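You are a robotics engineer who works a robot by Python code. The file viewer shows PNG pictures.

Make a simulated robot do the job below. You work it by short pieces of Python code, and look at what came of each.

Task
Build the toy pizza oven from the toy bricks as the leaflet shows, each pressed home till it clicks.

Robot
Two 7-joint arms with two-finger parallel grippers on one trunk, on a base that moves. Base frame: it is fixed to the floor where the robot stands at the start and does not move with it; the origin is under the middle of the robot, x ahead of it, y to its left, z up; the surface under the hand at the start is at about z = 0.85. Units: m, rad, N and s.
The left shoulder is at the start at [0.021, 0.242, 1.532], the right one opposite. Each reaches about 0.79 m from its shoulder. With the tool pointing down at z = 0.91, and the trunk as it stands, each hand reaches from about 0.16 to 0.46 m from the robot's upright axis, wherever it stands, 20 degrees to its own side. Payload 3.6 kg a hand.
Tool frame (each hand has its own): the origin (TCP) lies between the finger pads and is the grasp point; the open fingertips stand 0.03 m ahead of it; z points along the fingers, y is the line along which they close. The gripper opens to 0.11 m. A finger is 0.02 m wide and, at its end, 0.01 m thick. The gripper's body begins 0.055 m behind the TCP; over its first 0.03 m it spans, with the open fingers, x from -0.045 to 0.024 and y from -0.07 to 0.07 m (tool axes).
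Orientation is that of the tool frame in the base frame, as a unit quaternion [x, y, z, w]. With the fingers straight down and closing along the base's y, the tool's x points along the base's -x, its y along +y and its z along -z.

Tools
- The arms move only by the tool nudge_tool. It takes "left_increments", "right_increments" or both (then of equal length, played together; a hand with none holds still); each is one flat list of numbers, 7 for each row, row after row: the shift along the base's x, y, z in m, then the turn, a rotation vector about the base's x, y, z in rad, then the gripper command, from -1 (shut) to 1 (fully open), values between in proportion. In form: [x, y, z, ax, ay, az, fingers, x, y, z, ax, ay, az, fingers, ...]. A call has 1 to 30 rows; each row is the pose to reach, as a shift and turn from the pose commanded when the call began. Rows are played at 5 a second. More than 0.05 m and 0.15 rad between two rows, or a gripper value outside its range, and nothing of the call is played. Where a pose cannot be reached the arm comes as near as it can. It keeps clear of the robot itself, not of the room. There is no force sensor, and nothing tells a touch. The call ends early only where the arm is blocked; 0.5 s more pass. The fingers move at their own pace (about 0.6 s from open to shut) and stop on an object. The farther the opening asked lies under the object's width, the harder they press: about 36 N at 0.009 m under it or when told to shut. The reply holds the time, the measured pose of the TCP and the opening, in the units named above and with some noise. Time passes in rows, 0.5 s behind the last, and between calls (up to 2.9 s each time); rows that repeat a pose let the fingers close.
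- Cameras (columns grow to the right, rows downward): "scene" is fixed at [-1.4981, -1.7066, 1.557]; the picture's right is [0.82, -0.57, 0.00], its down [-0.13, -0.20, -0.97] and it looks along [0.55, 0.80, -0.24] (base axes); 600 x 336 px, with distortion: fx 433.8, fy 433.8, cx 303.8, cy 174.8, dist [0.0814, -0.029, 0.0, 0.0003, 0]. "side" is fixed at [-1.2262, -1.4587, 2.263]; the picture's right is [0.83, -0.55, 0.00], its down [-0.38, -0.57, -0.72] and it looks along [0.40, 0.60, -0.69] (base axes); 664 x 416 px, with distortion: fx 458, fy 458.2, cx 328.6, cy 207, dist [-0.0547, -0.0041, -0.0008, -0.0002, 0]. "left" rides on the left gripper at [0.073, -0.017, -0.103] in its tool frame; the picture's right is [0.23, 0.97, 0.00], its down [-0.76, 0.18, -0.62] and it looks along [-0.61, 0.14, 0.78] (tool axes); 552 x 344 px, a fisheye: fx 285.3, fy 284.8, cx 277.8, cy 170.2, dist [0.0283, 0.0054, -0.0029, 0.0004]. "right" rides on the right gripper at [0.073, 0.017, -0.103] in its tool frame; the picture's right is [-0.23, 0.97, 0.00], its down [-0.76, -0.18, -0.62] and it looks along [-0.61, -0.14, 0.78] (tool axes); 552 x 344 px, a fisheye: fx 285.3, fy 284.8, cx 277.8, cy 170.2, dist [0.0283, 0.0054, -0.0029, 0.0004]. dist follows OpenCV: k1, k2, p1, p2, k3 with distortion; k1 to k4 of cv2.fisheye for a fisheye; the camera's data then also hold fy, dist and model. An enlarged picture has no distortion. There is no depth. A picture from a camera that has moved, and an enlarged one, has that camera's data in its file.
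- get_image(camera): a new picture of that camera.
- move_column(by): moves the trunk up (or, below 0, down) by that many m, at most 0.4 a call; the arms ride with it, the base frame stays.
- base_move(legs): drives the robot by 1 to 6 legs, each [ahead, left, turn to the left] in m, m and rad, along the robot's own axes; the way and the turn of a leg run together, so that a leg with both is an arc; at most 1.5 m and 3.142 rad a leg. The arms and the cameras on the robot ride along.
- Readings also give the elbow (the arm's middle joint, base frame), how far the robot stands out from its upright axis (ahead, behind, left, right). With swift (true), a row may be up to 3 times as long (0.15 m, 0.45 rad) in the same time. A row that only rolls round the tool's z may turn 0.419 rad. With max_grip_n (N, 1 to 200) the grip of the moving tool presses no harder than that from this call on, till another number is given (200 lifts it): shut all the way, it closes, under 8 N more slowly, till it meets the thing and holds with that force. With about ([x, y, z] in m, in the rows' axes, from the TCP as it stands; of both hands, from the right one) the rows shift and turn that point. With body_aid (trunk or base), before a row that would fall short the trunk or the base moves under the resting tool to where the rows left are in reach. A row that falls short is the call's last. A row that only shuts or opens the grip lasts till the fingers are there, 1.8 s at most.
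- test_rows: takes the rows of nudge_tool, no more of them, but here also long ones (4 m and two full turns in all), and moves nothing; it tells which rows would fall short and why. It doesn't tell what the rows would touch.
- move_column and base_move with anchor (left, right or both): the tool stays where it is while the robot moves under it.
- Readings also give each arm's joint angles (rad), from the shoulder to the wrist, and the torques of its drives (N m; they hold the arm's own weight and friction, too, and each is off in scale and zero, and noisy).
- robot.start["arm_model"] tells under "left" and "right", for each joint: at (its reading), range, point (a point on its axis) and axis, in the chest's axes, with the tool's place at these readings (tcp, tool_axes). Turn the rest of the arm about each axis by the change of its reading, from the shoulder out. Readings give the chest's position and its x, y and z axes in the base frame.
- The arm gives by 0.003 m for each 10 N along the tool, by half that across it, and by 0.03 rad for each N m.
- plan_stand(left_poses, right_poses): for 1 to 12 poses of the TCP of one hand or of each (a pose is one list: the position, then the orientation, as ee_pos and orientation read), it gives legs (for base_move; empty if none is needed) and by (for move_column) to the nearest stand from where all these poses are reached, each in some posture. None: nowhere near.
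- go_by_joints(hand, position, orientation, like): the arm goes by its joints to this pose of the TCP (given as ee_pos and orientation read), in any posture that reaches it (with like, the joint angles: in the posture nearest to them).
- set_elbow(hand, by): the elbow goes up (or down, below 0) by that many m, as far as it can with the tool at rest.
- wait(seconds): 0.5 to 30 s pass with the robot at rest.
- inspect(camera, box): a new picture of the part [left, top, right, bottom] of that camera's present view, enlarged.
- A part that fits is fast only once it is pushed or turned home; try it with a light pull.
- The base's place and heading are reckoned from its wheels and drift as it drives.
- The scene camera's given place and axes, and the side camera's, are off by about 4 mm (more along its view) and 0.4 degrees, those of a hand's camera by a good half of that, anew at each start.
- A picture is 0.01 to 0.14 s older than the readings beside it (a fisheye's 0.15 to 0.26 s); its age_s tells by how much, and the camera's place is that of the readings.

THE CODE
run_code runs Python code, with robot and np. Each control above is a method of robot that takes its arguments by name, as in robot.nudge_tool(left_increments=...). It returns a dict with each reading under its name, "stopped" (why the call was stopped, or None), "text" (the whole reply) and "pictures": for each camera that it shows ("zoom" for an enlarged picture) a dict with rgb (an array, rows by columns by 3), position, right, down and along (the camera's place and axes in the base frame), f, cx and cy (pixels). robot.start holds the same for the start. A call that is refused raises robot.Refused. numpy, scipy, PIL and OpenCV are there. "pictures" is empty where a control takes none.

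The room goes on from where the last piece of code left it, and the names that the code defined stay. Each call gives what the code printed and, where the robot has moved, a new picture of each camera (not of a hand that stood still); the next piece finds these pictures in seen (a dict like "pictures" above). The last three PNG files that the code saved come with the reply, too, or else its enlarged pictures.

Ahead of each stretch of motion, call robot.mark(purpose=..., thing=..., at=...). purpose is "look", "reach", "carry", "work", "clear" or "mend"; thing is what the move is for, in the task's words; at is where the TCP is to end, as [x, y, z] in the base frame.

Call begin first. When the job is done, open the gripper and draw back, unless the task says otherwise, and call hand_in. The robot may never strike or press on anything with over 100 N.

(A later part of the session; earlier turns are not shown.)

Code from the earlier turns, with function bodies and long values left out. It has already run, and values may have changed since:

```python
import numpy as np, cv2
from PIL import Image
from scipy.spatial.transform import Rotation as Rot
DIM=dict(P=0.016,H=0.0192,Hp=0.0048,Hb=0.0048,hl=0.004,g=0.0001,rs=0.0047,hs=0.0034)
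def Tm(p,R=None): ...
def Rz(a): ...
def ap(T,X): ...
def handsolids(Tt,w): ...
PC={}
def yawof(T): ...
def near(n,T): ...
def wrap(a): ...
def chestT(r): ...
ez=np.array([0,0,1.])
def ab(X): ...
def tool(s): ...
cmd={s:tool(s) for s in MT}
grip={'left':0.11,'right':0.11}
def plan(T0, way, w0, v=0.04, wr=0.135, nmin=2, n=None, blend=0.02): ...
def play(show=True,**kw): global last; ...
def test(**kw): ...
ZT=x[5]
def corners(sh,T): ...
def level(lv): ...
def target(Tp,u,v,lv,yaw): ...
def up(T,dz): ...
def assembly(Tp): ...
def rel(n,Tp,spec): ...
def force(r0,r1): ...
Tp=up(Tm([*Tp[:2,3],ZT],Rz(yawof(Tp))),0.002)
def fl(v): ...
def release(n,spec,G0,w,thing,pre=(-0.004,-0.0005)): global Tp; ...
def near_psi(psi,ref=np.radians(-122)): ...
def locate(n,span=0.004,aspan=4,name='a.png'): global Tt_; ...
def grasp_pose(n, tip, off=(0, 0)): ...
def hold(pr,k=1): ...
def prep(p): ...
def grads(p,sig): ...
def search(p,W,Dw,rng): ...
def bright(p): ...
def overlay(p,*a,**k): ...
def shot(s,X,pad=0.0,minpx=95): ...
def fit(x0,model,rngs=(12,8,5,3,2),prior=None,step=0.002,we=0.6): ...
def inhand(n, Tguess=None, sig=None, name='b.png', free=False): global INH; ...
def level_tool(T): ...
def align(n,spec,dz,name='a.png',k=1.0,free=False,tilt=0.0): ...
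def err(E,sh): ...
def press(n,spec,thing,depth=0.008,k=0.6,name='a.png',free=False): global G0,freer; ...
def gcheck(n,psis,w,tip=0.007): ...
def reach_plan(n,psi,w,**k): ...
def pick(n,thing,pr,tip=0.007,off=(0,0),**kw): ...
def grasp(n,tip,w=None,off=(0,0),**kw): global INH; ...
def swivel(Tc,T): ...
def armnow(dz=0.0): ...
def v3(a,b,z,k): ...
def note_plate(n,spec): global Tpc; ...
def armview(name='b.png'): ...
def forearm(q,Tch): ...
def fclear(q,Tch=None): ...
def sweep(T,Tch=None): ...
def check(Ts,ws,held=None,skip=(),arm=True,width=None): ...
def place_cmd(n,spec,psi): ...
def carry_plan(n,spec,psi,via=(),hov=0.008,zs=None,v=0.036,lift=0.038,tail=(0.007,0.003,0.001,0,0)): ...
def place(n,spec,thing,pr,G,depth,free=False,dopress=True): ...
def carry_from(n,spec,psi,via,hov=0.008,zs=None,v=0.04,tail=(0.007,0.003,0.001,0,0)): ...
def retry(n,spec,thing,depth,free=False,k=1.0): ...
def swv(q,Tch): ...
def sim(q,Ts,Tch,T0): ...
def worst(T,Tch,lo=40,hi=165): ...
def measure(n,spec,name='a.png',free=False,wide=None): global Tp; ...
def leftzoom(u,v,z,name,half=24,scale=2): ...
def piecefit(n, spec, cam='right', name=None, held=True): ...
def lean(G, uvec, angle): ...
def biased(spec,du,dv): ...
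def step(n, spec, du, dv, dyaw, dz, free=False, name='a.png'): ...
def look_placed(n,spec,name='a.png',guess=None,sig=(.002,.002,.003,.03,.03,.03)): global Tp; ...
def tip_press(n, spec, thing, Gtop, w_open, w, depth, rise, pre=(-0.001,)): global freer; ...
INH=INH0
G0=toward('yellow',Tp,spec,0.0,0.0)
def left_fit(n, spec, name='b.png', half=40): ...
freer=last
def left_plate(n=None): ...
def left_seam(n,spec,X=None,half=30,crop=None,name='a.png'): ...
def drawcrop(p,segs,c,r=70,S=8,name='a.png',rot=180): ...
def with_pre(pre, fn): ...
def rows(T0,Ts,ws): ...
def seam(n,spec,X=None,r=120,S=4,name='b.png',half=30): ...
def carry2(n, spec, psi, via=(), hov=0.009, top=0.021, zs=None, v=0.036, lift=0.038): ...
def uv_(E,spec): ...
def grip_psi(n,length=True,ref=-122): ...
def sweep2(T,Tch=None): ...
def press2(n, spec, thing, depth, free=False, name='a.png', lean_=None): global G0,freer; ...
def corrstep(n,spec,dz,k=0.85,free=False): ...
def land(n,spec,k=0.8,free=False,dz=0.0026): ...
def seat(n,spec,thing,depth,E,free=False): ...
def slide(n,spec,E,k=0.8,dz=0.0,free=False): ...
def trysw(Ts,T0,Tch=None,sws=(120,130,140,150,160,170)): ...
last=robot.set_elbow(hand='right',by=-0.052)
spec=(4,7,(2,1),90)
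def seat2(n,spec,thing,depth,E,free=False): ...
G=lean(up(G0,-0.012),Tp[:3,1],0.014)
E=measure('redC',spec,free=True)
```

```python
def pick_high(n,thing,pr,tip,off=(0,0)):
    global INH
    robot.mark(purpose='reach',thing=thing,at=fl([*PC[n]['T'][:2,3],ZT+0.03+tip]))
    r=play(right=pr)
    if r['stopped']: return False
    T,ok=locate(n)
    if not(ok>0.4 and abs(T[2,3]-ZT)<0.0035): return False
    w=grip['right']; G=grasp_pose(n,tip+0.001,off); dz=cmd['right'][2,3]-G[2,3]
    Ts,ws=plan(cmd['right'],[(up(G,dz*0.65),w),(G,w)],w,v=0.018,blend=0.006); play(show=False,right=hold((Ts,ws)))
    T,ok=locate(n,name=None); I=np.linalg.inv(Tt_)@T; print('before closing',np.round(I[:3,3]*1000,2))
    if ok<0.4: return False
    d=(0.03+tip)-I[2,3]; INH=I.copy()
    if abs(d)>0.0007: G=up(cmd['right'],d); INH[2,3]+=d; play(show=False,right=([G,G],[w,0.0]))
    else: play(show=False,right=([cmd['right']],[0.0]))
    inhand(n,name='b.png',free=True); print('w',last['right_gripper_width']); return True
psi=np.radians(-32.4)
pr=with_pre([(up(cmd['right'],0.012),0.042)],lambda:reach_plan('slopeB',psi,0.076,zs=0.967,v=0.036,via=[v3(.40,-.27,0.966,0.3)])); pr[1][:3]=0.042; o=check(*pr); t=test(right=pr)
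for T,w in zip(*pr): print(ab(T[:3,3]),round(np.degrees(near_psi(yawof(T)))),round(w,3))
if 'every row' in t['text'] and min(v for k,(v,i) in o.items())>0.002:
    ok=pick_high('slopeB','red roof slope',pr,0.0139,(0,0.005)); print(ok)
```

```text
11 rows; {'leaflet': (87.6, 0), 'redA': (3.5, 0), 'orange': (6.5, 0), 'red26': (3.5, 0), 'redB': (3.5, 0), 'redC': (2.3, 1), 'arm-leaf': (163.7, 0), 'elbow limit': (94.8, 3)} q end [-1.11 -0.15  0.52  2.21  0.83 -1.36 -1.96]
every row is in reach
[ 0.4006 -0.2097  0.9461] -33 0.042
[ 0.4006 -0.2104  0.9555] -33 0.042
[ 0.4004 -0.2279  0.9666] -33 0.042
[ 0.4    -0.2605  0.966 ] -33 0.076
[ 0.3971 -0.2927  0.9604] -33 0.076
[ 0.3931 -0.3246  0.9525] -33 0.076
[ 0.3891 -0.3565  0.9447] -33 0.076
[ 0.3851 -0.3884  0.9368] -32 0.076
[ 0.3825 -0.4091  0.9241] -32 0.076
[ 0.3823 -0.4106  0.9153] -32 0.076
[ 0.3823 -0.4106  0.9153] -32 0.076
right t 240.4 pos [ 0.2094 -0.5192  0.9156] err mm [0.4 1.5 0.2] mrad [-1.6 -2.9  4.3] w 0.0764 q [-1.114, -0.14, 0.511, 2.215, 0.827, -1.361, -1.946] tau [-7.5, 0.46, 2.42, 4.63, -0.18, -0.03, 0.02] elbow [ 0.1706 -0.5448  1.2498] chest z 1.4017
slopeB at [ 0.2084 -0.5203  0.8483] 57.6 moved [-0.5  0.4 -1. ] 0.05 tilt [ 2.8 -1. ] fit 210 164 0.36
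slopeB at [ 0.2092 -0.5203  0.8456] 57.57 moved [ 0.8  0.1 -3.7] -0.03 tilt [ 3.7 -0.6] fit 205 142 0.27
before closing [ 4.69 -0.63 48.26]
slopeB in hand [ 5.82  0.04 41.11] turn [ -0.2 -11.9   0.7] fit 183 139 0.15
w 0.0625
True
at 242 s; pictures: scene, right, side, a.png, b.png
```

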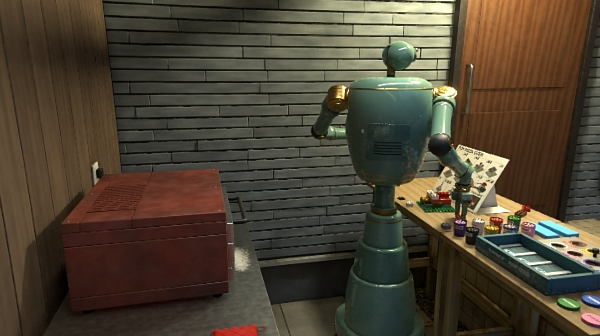

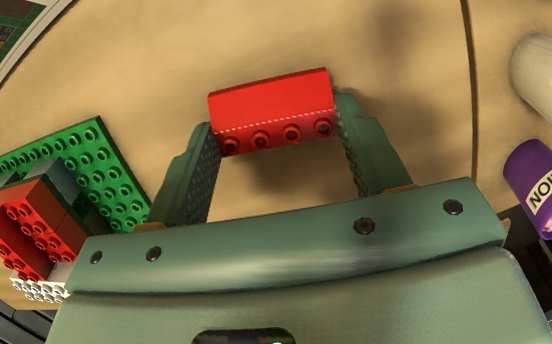

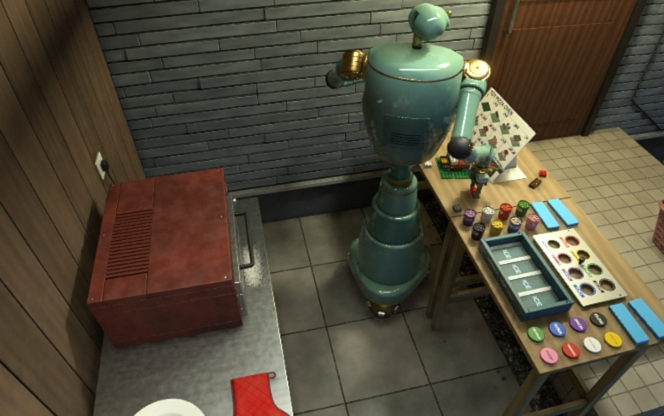

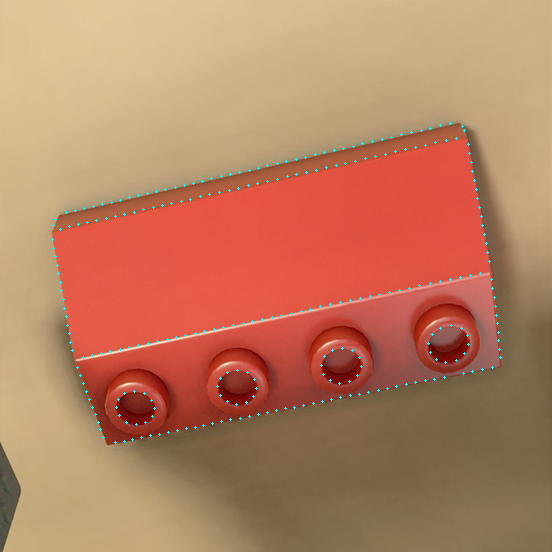

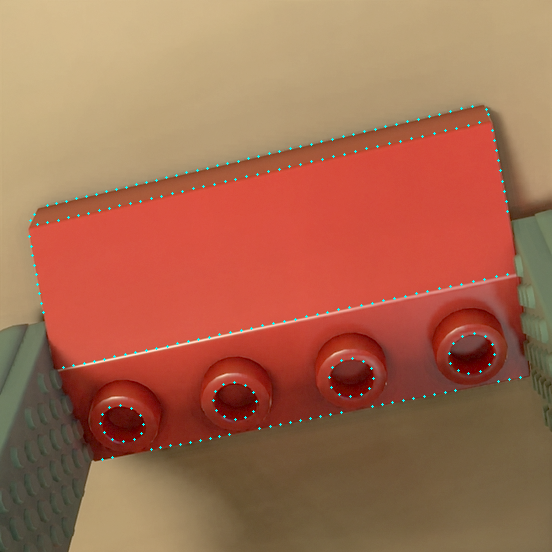

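```python
spec=(6,7,(2,1),90)
pr,G=carry2('slopeB',biased(spec,2.0,2.4),np.radians(-123),via=[v3(.39,-.36,0.955,0.3),v3(.397,-.30,0.974,0.65)],v=0.036,hov=0.0165,top=0.013,zs=0.979); print(np.degrees(yawof(G))); o=check(*pr,held='slopeB',width=0.063); t=test(right=pr)
q=sim(np.array(last['right_joint angles']),pr[0],chestT(last),cmd['right'])
```

```text
-123.29281791161266
20 rows; {'leaflet': (76.8, 19), 'white26': (2.2, 19), 'red26': (10.2, 19), 'redB': (10.2, 19), 'redC': (4.7, 16), 'arm-leaf': (165.4, 0), 'elbow limit': (42.8, 9)} q end [-0.58 -0.34  0.43  2.37  0.69 -2.09 -0.04]
every row is in reach
     [ 0.3769 -0.4109  0.8998] True swivel 80 clear 165 [-1.09 -0.15  0.5   2.16  0.79 -1.31 -1.98]
     [ 0.3776 -0.4083  0.9267] True swivel 83 clear 178 [-1.12 -0.19  0.54  2.26  0.84 -1.4  -1.94]
     [ 0.3814 -0.3936  0.9363] True swivel 91 clear 177 [-1.07 -0.22  0.56  2.31  0.86 -1.5  -1.78]
     [ 0.3853 -0.3782  0.9448] True swivel 101 clear 177 [-1.02 -0.26  0.58  2.35  0.86 -1.61 -1.61]
     [ 0.3892 -0.3629  0.9533] True swivel 112 clear 177 [-0.95 -0.29  0.6   2.39  0.87 -1.72 -1.44]
     [ 0.3915 -0.3473  0.959 ] True swivel 123 clear 178 [-0.89 -0.33  0.62  2.41  0.87 -1.81 -1.28]
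     [ 0.3933 -0.3318  0.9639] True swivel 136 clear 179 [-0.81 -0.37  0.63  2.44  0.86 -1.9  -1.12]
     [ 0.3951 -0.3162  0.9689] True swivel 145 clear 180 [-0.77 -0.37  0.61  2.45  0.85 -1.97 -0.93]
     [ 0.3968 -0.3006  0.9735] True swivel 155 clear 181 [-0.73 -0.37  0.59  2.47  0.84 -2.04 -0.73]
     [ 0.397  -0.2845  0.9752] True swivel 164 clear 181 [-0.68 -0.37  0.55  2.47  0.82 -2.09 -0.54]
     [ 0.397  -0.2683  0.9765] True swivel 172 clear 182 [-0.64 -0.37  0.52  2.47  0.79 -2.13 -0.35]
     [ 0.397  -0.2521  0.9778] True swivel 179 clear 183 [-0.6  -0.37  0.48  2.46  0.77 -2.18 -0.16]
     [ 0.397  -0.2392  0.976 ] True swivel -176 clear 182 [-0.56 -0.37  0.45  2.44  0.75 -2.2  -0.02]
     [ 0.397  -0.2376  0.9689] True swivel -176 clear 178 [-0.57 -0.36  0.45  2.42  0.72 -2.16 -0.02]
     [ 0.397  -0.2376  0.9647] True swivel -177 clear 176 [-0.57 -0.36  0.44  2.4   0.71 -2.14 -0.03]
     [ 0.397  -0.2376  0.9608] True swivel -177 clear 174 [-0.57 -0.35  0.44  2.39  0.7  -2.11 -0.03]
     [ 0.397  -0.2376  0.958 ] True swivel -178 clear 173 [-0.58 -0.35  0.43  2.38  0.7  -2.1  -0.03]
     [ 0.397  -0.2376  0.9564] True swivel -178 clear 172 [-0.58 -0.35  0.43  2.38  0.7  -2.09 -0.04]
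     [ 0.397  -0.2376  0.9559] True swivel -178 clear 172 [-0.58 -0.34  0.43  2.37  0.69 -2.09 -0.04]
     [ 0.397  -0.2376  0.9559] True swivel -178 clear 172 [-0.58 -0.34  0.43  2.37  0.69 -2.09 -0.04]
at 242 s; pictures: scene, side
```

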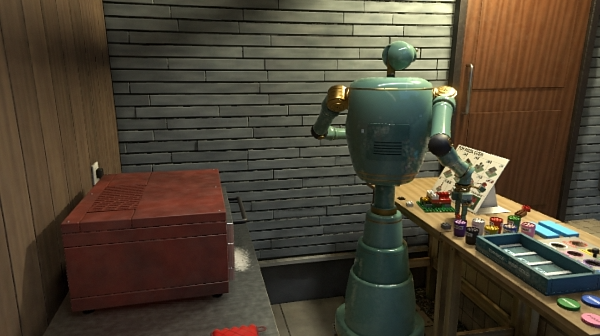

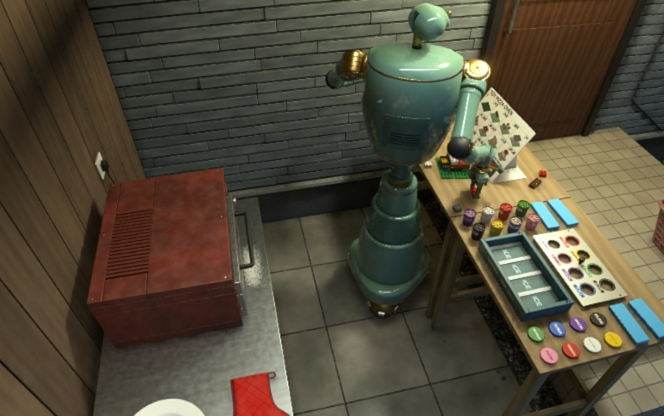

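```python
pr,G=carry2('slopeB',biased(spec,2.0,2.4),np.radians(-123),via=[v3(.39,-.36,0.955,0.3),v3(.397,-.30,0.974,0.65)],v=0.036,hov=0.0175,top=0.012,zs=0.979)
robot.mark(purpose='carry',thing='red roof slope',at=fl(up(place_cmd('slopeB',spec,np.radians(-123)),0.0125)[:3,3]))
play(right=pr); E=measure('slopeB',spec,free=True); uv_(E,spec); leftzoom(6,6,level((3,1)),'b.png',half=30)
```

```text
right t 246.5 pos [ 0.284  -0.3635  0.9558] err mm [-0.8  1.2 -1.1] mrad [-1.7  6.   2.4] w 0.0625 q [-0.672, -0.086, 0.267, 2.374, 0.813, -2.075, 0.251] tau [-2.48, 0.94, 0.6, 6.01, -0.12, -0.01, 0.0] elbow [ 0.2191 -0.4642  1.1449] chest z 1.4027
slopeB in hand [ 5.77 -0.04 41.52] turn [-0.  18.2  0. ] fit 179 103 0.32
  plate moved [-0.44 -0.33 -2.45] [-4.   2.5 -0.7] 1530 1075 0.21 sd [0.01 0.01 0.03]
  off place: mm [ 2.36 -3.75 16.12] tilt [ 4.2 18.2] yaw mrad 4.4
   du,dv,dz [ 3.75  2.36 16.12]
at 247 s; pictures: scene, right, side, a.png, b.png
```

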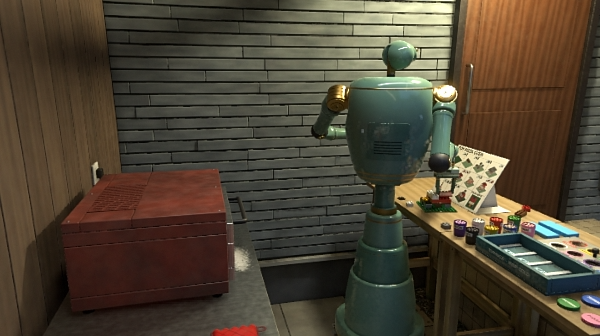

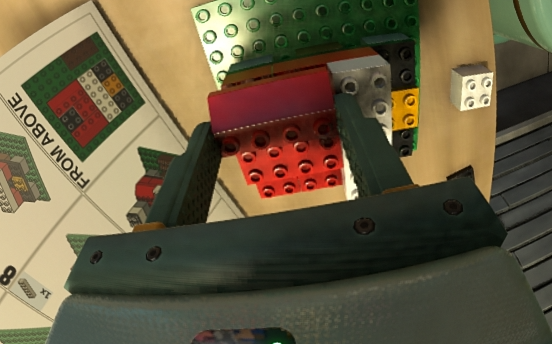

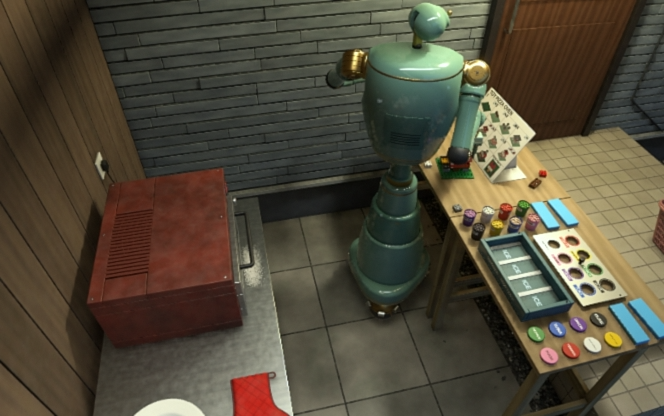

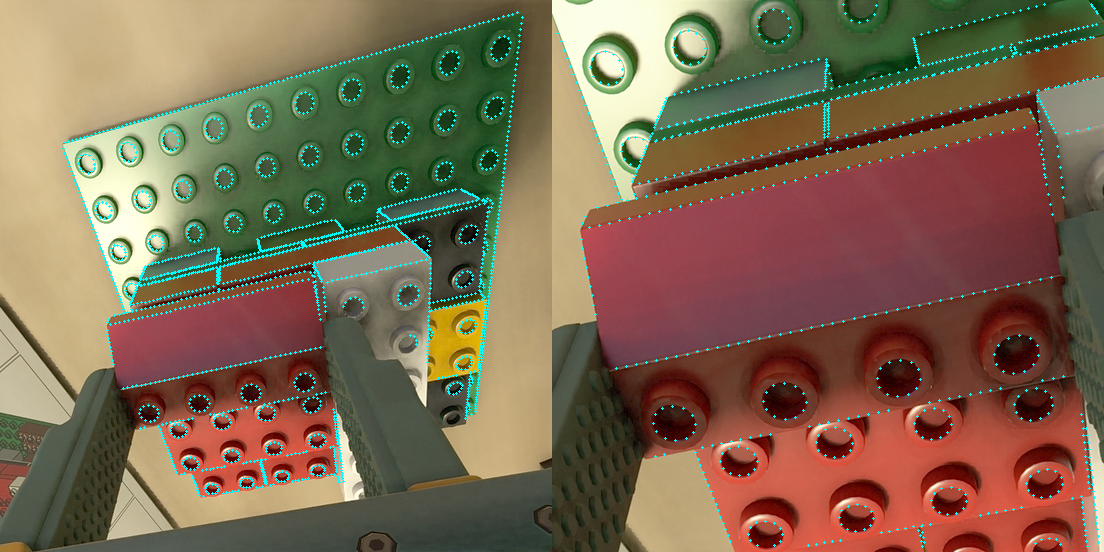

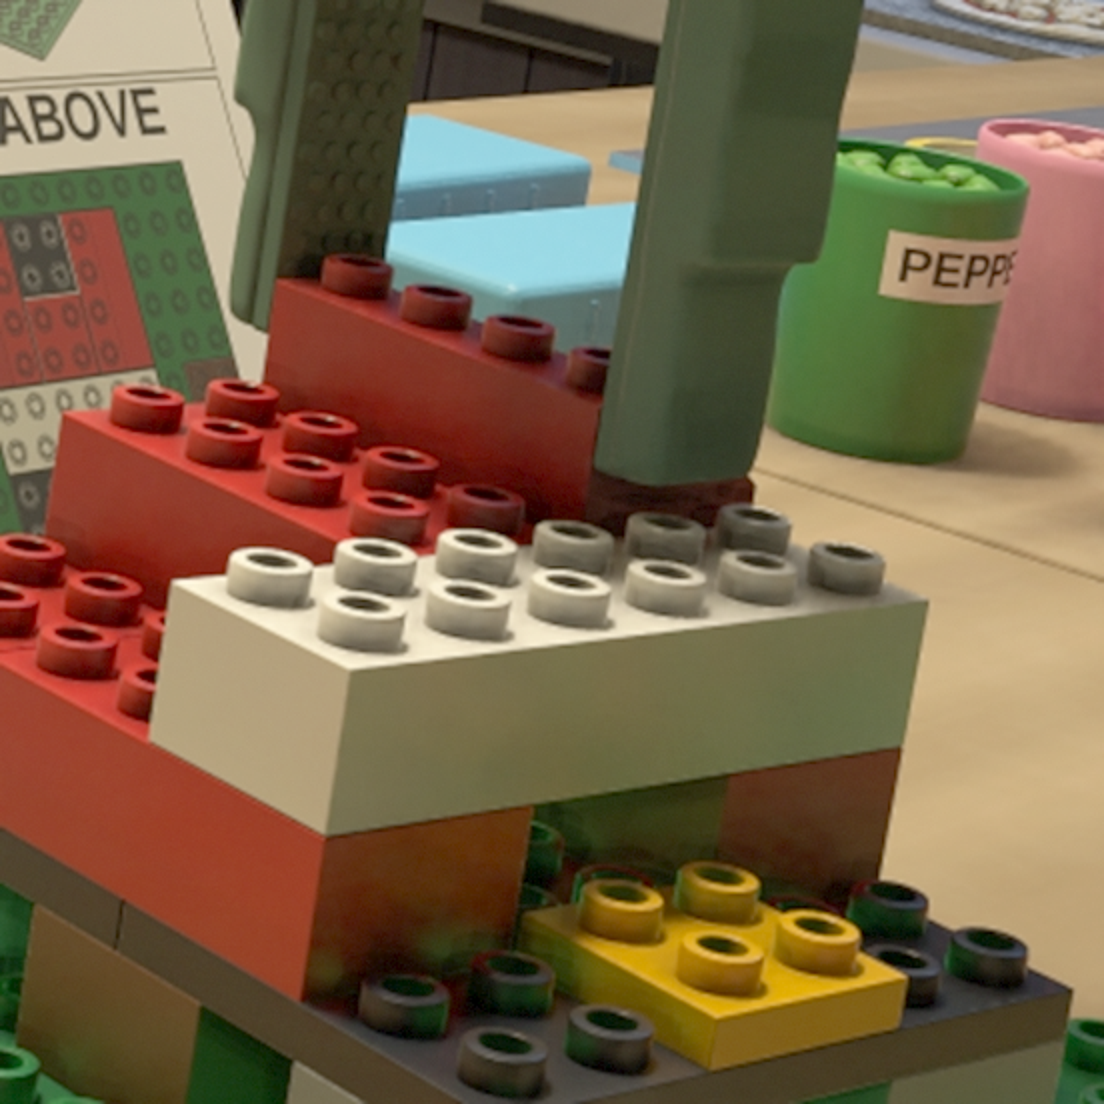

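```python
def inhand_ms(n,tilts=(-0.02,-0.008,0.004,0.018),dzs=(-0.0005,0.0003),show=True):
    global INH
    Tt=tool('right'); hs=handsolids(Tt,last['right_gripper_width']+0.001); sh=PC[n]['sh']
    k=np.round(yawof(INH)/(np.pi/2)); R0=Rz(k*np.pi/2)@np.diag([1.,-1,-1])
    X=ap(INH,corners(sh,np.eye(4))); X[:,0]=np.maximum(X[:,0],-0.04); X[:,1]=np.clip(X[:,1],-.05,.05)
    p=shot('right',ap(Tt,X),2); oc=hs+near(n,Tt@INH); res=[]
    f=lambda x:Tt@Tm(x[:3],Rot.from_rotvec(x[3:]).as_matrix()@R0); sg=np.array([.003,.0002,.003,.001,.03,.002])
    for t in tilts:
        for dz in dzs:
            x0=np.r_[INH[0,3],0,INH[2,3]+dz,0,t,0]; c=np.r_[x0[0],0,x0[2],0,0,0]
            x,info=fit(x0,lambda x:[(p,sh,f(x),oc,None,True)],(5,4,3,2),prior=lambda x:(x-c)/sg); res.append((info['good'],x,info))
            if show: print(np.round(x*1000,2),info['n'],info['good'],round(info['med'],2))
    g,x,info=max(res,key=lambda r:r[0]-20*r[2]['med']); PC[n]['T']=f(x); INH=np.linalg.inv(Tt)@f(x); return p,hs
p,hs=inhand_ms('slopeB'); overlay(p,[(PC['slopeB']['sh'],PC['slopeB']['T'])],'a.png',hs,scale=2,studs=False); E=rel('slopeB',Tp,spec); left_fit('slopeB',spec,name='b.png')
```

```text
[ 5.78  0.02 41.23 -0.09 -1.32  0.12] 181 89 0.16
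[ 5.78  0.03 41.21 -0.1  -1.67  0.1 ] 182 93 0.21
[ 5.78  0.02 41.23 -0.11 -1.29  0.15] 180 91 0.19
[ 5.77  0.02 41.23 -0.09 -1.45  0.08] 181 91 0.17
[ 5.78  0.02 41.25 -0.09 -0.64  0.17] 180 91 0.19
[ 5.78  0.02 41.23 -0.1  -1.24  0.08] 182 91 0.19
[ 5.89 -0.08 41.24 -0.14 20.21  0.26] 179 100 0.22
[ 5.78  0.02 41.21 -0.1  -1.69  0.07] 182 92 0.18
  off place: mm [ 2.4  -3.86 16.4 ] tilt [ 4.3 20.3] yaw mrad 4.1
left view: rest 2255 1119 piece 84 41 [0.15 0.48 0.13 5.61 3.8  5.68]
  mm [ 2.78 -3.46 16.19] tilt [6.3 5.2]
at 247 s; pictures: a.png, b.png
```

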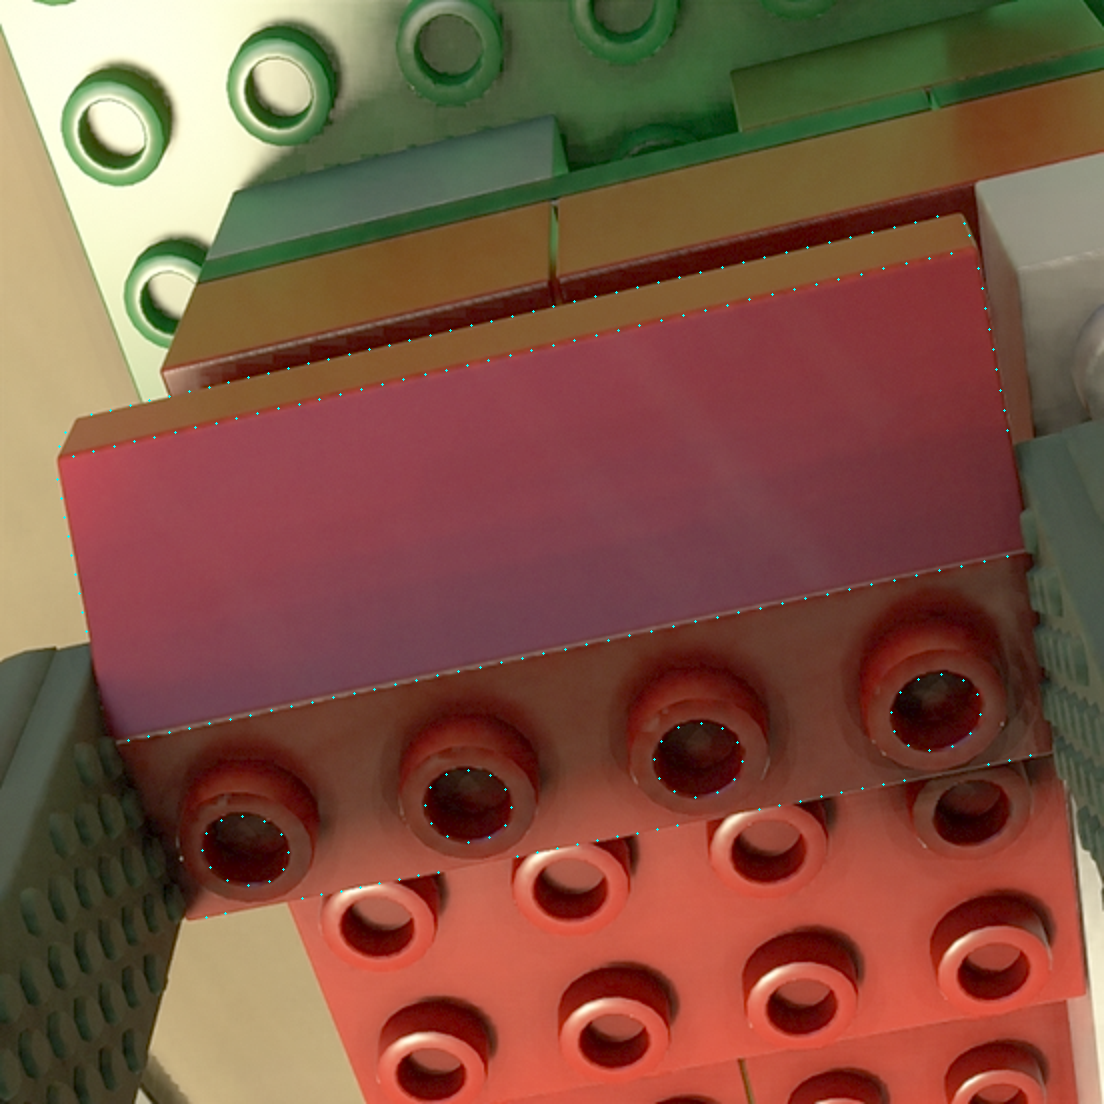

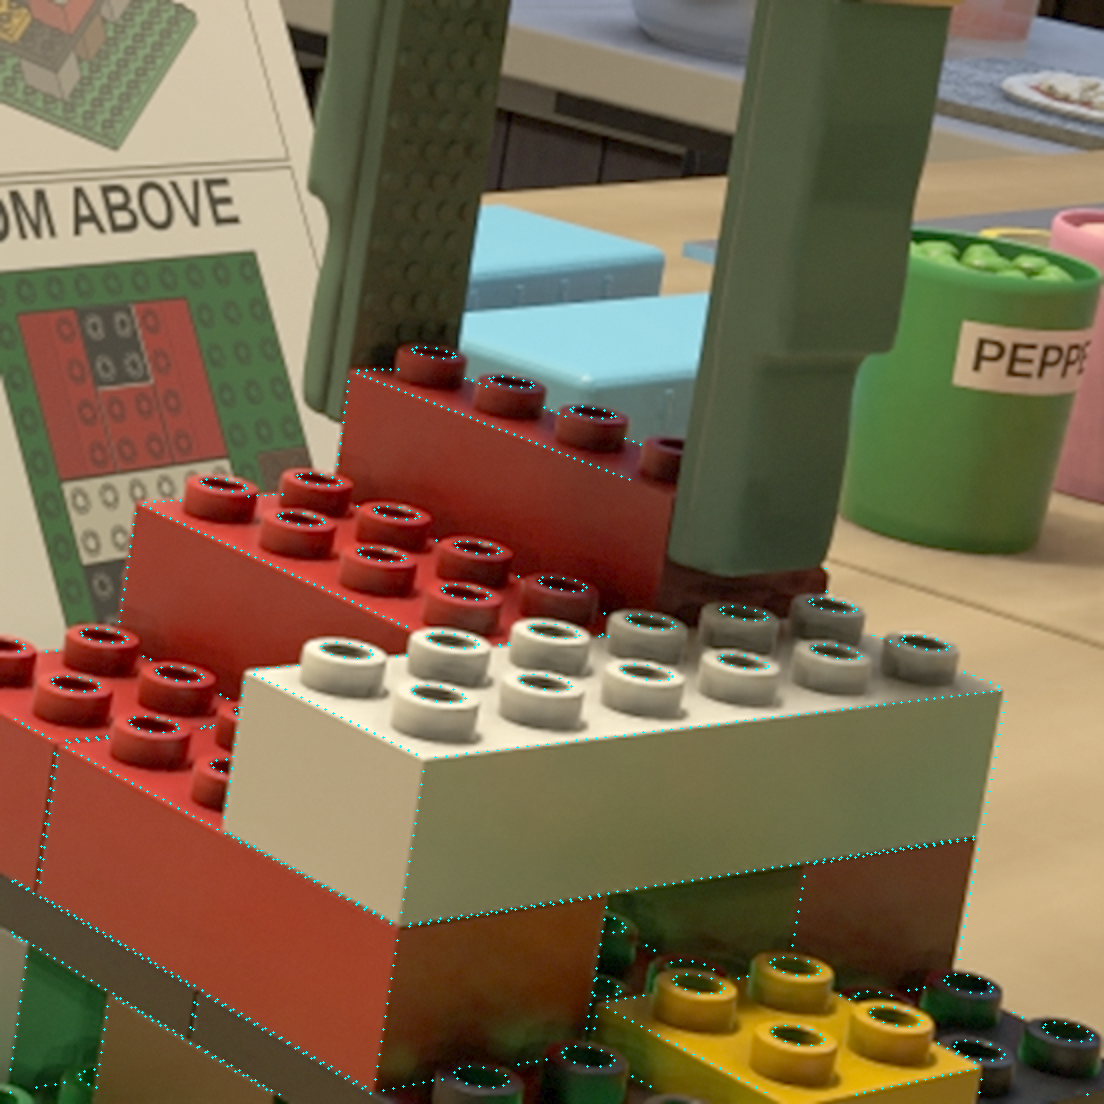

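```python
INH[:3,:3]=Rz(np.round(yawof(INH)/(np.pi/2))*np.pi/2)@np.diag([1.,-1,-1]); INH[:3,3]=[0.00578,0,0.04123]; PC['slopeB']['T']=tool('right')@INH; E=rel('slopeB',Tp,spec); d=uv_(E,spec)
def step2(n,spec,du,dv,dyaw,dz,free=False):
    E=np.linalg.inv(target(Tp,*spec))@PC[n]['T']; d=E[2,3]-dz; c=ap(cmd['right'],INH[:3,3]); Rp=Rz(yawof(Tp))
    G=Tm(c+Rp@[du/1000,dv/1000,-d],Rz(dyaw/1000))@Tm(-c)@cmd['right']
    Ts=[up(G,d*0.5),up(G,d*0.1),G,G,G]
    play(show=False,right=(Ts,[0.0]*len(Ts))); E=measure(n,spec,'a.png',free); uv_(E,spec); return E
E=step2('slopeB',spec,-(d[0]-0.35),-(d[1]-0.05),-3.5,0.0132)
```

```text
off place: mm [ 2.32 -3.76 16.41] tilt [4.2 0. ] yaw mrad 4.4
   du,dv,dz [ 3.76  2.32 16.41]
slopeB in hand [ 5.7  -0.01 41.32] turn [ 0.   0.1 -0.5] fit 180 94 0.37
  plate moved [-1.57  0.23 -0.81] [-0.9 -0.3  1. ] 1367 1005 0.22 sd [0.01 0.01 0.03]
  off place: mm [ 0.32  0.31 13.36] tilt [4.3 1.1] yaw mrad 2.4
   du,dv,dz [-0.31  0.32 13.36]
at 248 s; pictures: scene, right, side, a.png
```

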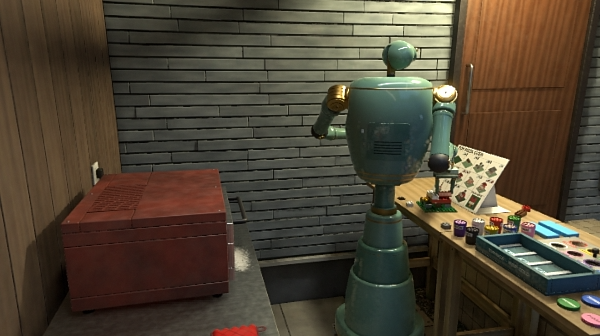

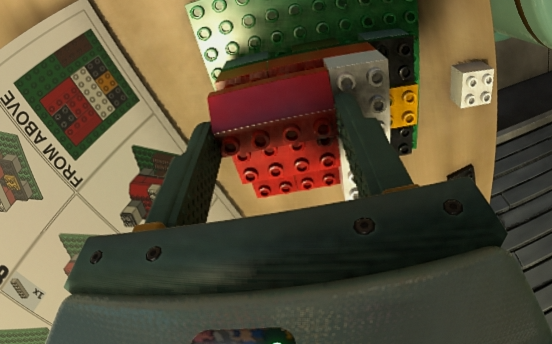

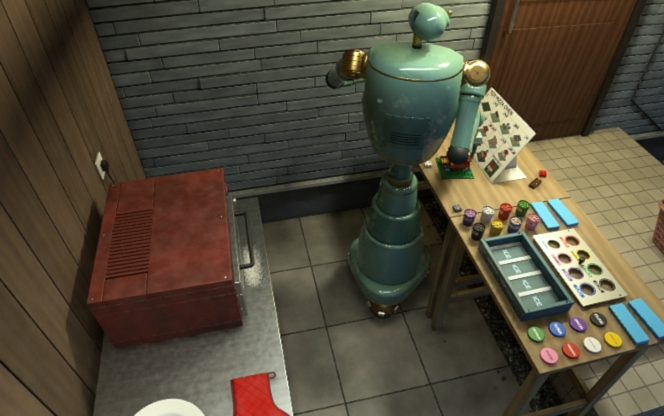

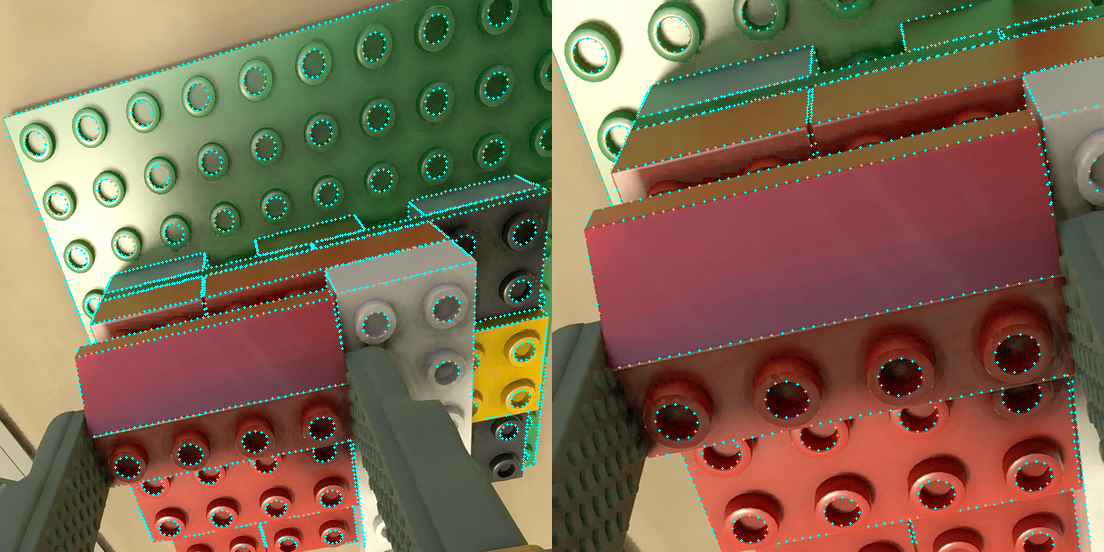

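```python
G0=up(cmd['right'],-E[2,3]); note_plate('slopeB',spec); Gtop=up(G0,0.0231+0.03-INH[2,3]); c=cmd['right']
play(show=False,right=([c,up(Gtop,0.008),up(Gtop,0.008)],[0.071]*3)); freer=last
E=look_placed('slopeB',spec,guess=0.0035); uv_(E,spec); left_fit('slopeB',spec,name='b.png')
```

```text
plate in command frame [ 0.2638 -0.3343  0.8478] -123.46 seen [ 0.2611 -0.333   0.8485] -123.35
slopeB rest 1434 1048 piece 207 146 0.24 [0.05 0.03 0.09 2.5  2.35 1.44]
  off place: mm [-0.16 -0.18  4.01] tilt [14.6  0.1] yaw mrad 5.4
   du,dv,dz [ 0.18 -0.16  4.01]
left view: rest 2300 1143 piece 86 33 [0.19 0.48 0.16 7.36 5.25 6.8 ]
  mm [-0.16 -0.12  3.55] tilt [9.7 5.6]
at 249 s; pictures: scene, right, side, a.png, b.png
```

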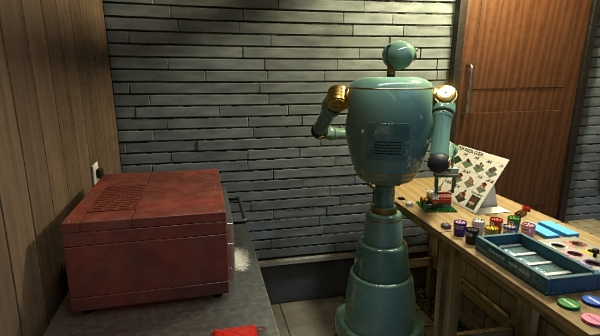

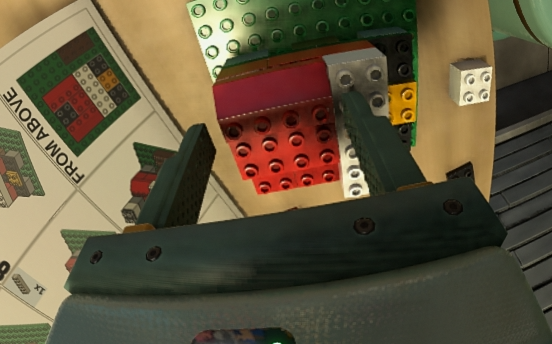

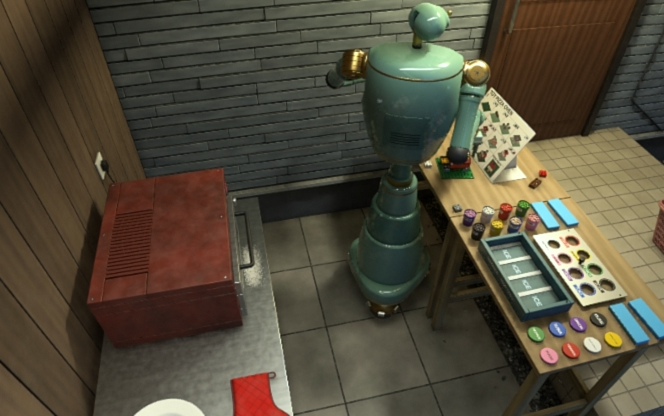

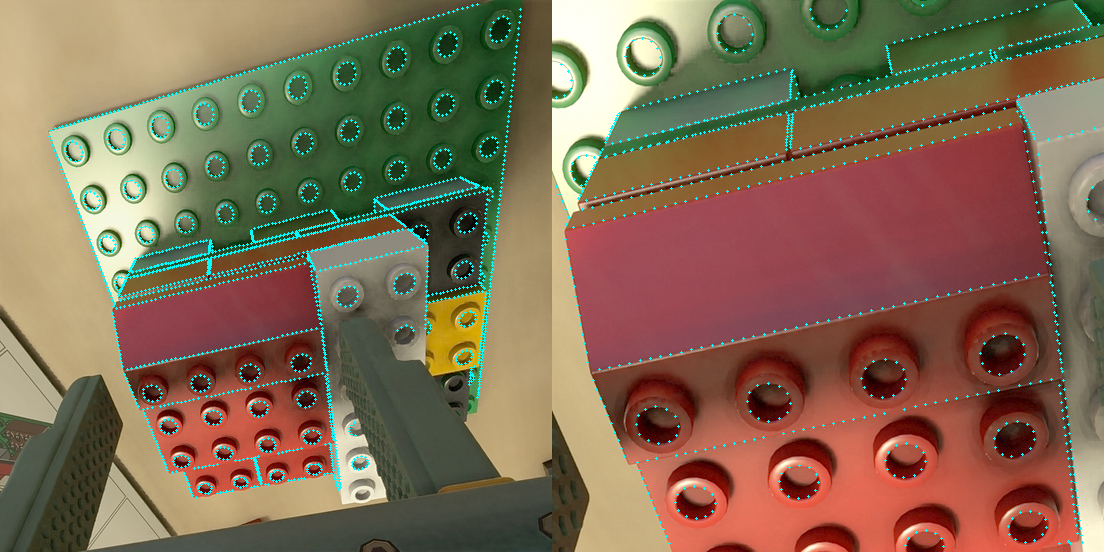

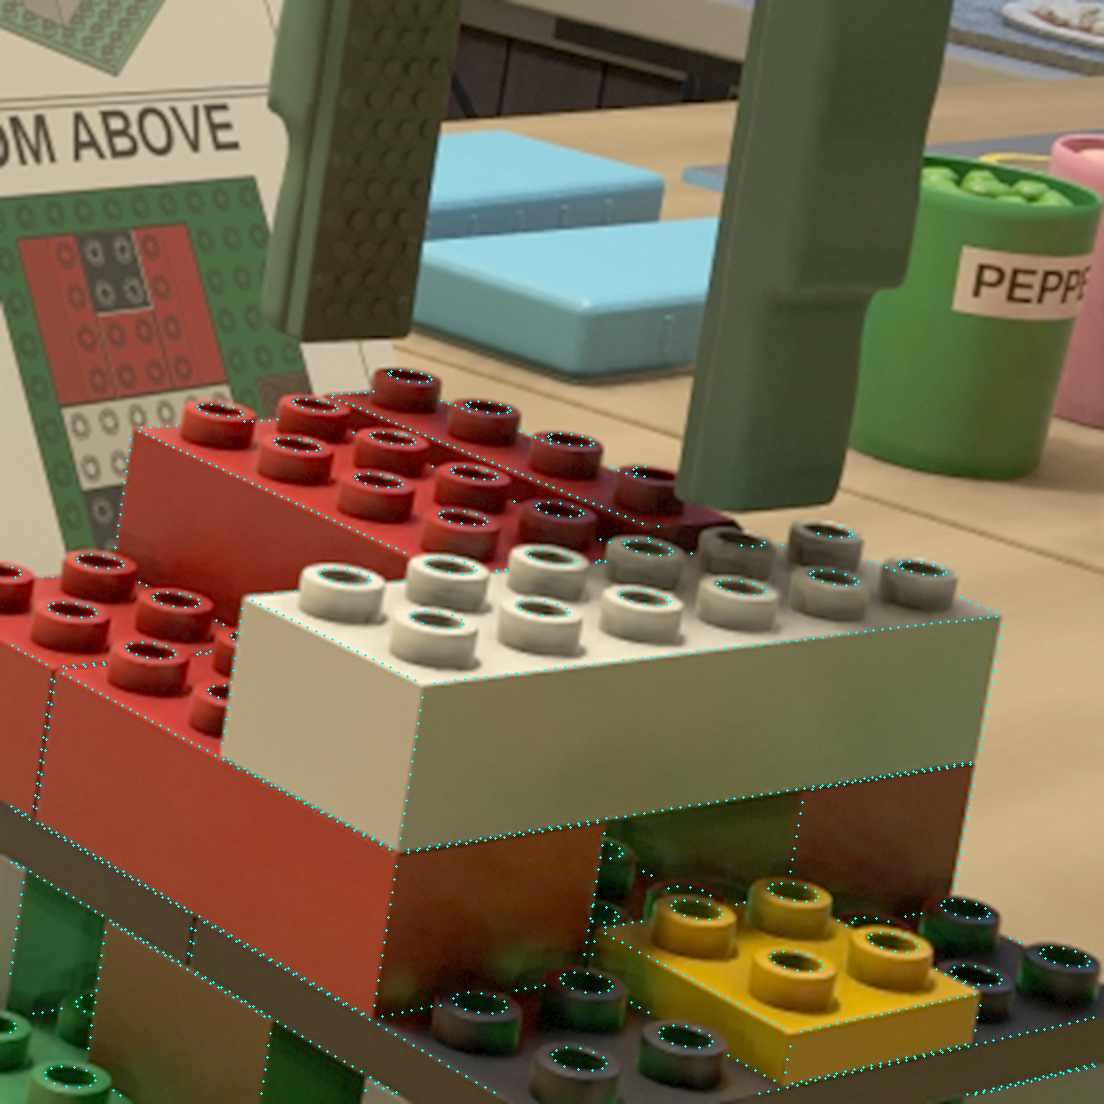

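```python
def top_cmd(spec,loc):
    # command that puts the fingertips' middle at loc in the piece's home frame, from the last pictures
    Tt=tool('right'); G=cmd['right'].copy(); G[:3,3]+=ap(target(Tp,*spec),loc)-ap(Tt,[0,0,0.03]); return G
def lean_at(G,uvec,angle,pt=(0,0,0.03)):
    ax=np.cross(ez,uvec); c=ap(G,pt); return Tm(c,Rot.from_rotvec(ax/np.linalg.norm(ax)*angle).as_matrix())@Tm(-c)@G
Gt=top_cmd(spec,[0,0.0048,0.0231]); print(np.round((Gt-Gtop)[:3,3]*1000,2))
Gl=lean_at(Gt,Tp[:3,0],0.012)
robot.mark(purpose='work',thing='red roof slope',at=fl(Gt[:3,3])); freer=last
Ts=[cmd['right'],up(Gl,0.005)]+[up(Gl,d) for d in(0.002,-0.001,-0.0045,-0.008,-0.0112,-0.0112)]
play(show=False,right=(Ts,[0.038]*len(Ts))); print('force',force(freer,last)[0],last['stopped'],last['right_gripper_width'])
E=look_placed('slopeB',spec,guess=0.0); uv_(E,spec); left_fit('slopeB',spec,name='b.png')
```

```text
[-1.53 -1.29  3.3 ]
force [ -1.   -0.1 -25.8] None 0.0385
slopeB rest 1243 904 piece 140 88 0.31 [0.08 0.04 0.15 3.4  3.88 1.88]
  off place: mm [-0.37 -0.41  1.39] tilt [19.3 21.2] yaw mrad 12.2
   du,dv,dz [ 0.41 -0.37  1.39]
left view: rest 2432 1163 piece 39 9 [ 0.39  0.49  0.24 11.15  7.79 13.92]
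  mm [-0.2  -0.25  1.67] tilt [11.6 26.2]
at 251 s; pictures: scene, right, side, a.png, b.png
```

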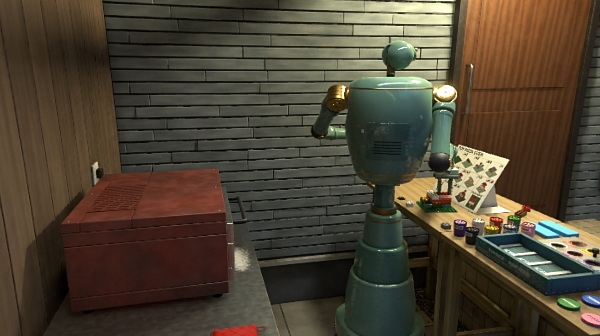

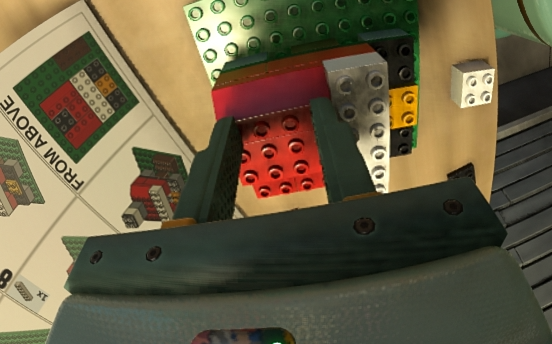

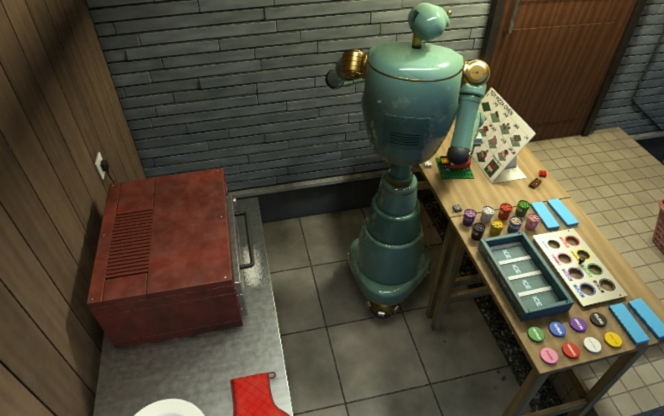

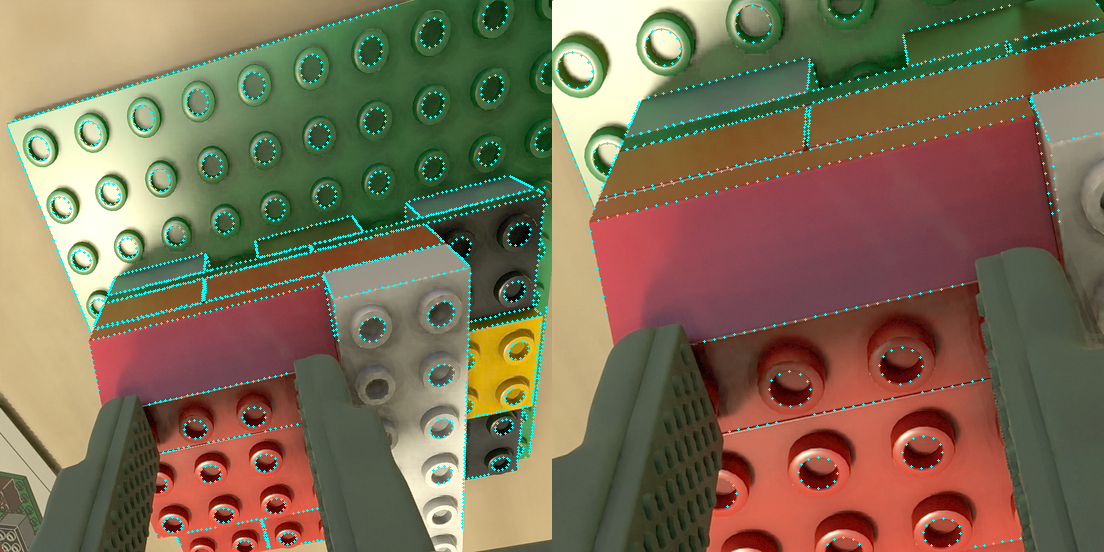

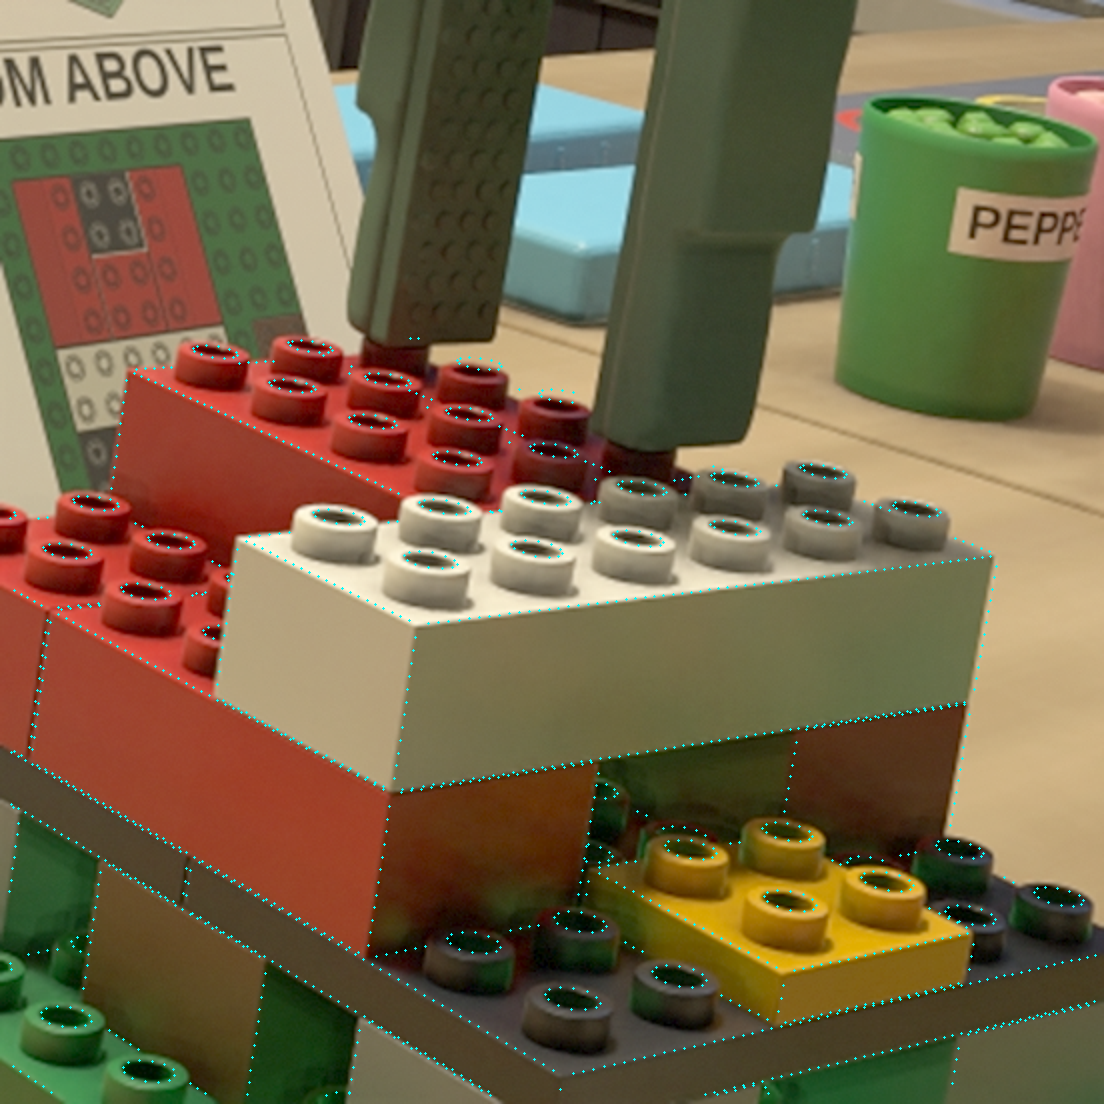

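```python
def rseam(n,spec,loc,half=0.014,name='a.png',others=True):
    T=target(Tp,*spec); Tt=tool('right'); c=ap(T,loc)
    p=shot('right',c+np.array([(x,y,z) for x in(-half,half) for y in(-half,half) for z in(-.004,.004)]),2)
    hs=handsolids(Tt,last['right_gripper_width']+0.001)
    items=[(s,Tq) for s,Tq in assembly(Tp) if np.linalg.norm(Tq[:3,3]-T[:3,3])>1e-4]+[(PC[n]['sh'],T)]
    return np.array(overlay(p,items,None,hs,scale=1,studs=False)),bright(p)['rgb']
a1,b1=rseam('slopeB',spec,[-0.028,-0.012,0.004]); a2,b2=rseam('slopeB',spec,[0.028,-0.012,0.004])
Image.fromarray(np.vstack([np.hstack([a2,a1]),np.hstack([b2,b1])])).save('a.png')
seam('slopeB',spec,X=ap(target(Tp,*spec),[0,0.012,0.02]),r=110,S=5)
Tt=tool('right'); print('tip in home frame',np.round(ap(np.linalg.inv(target(Tp,*spec)),ap(Tt,[0,0,0.03]))*1000,2))
```

```text
tip in home frame [-0.45  4.54 23.9 ]
at 251 s; pictures: a.png, b.png
```

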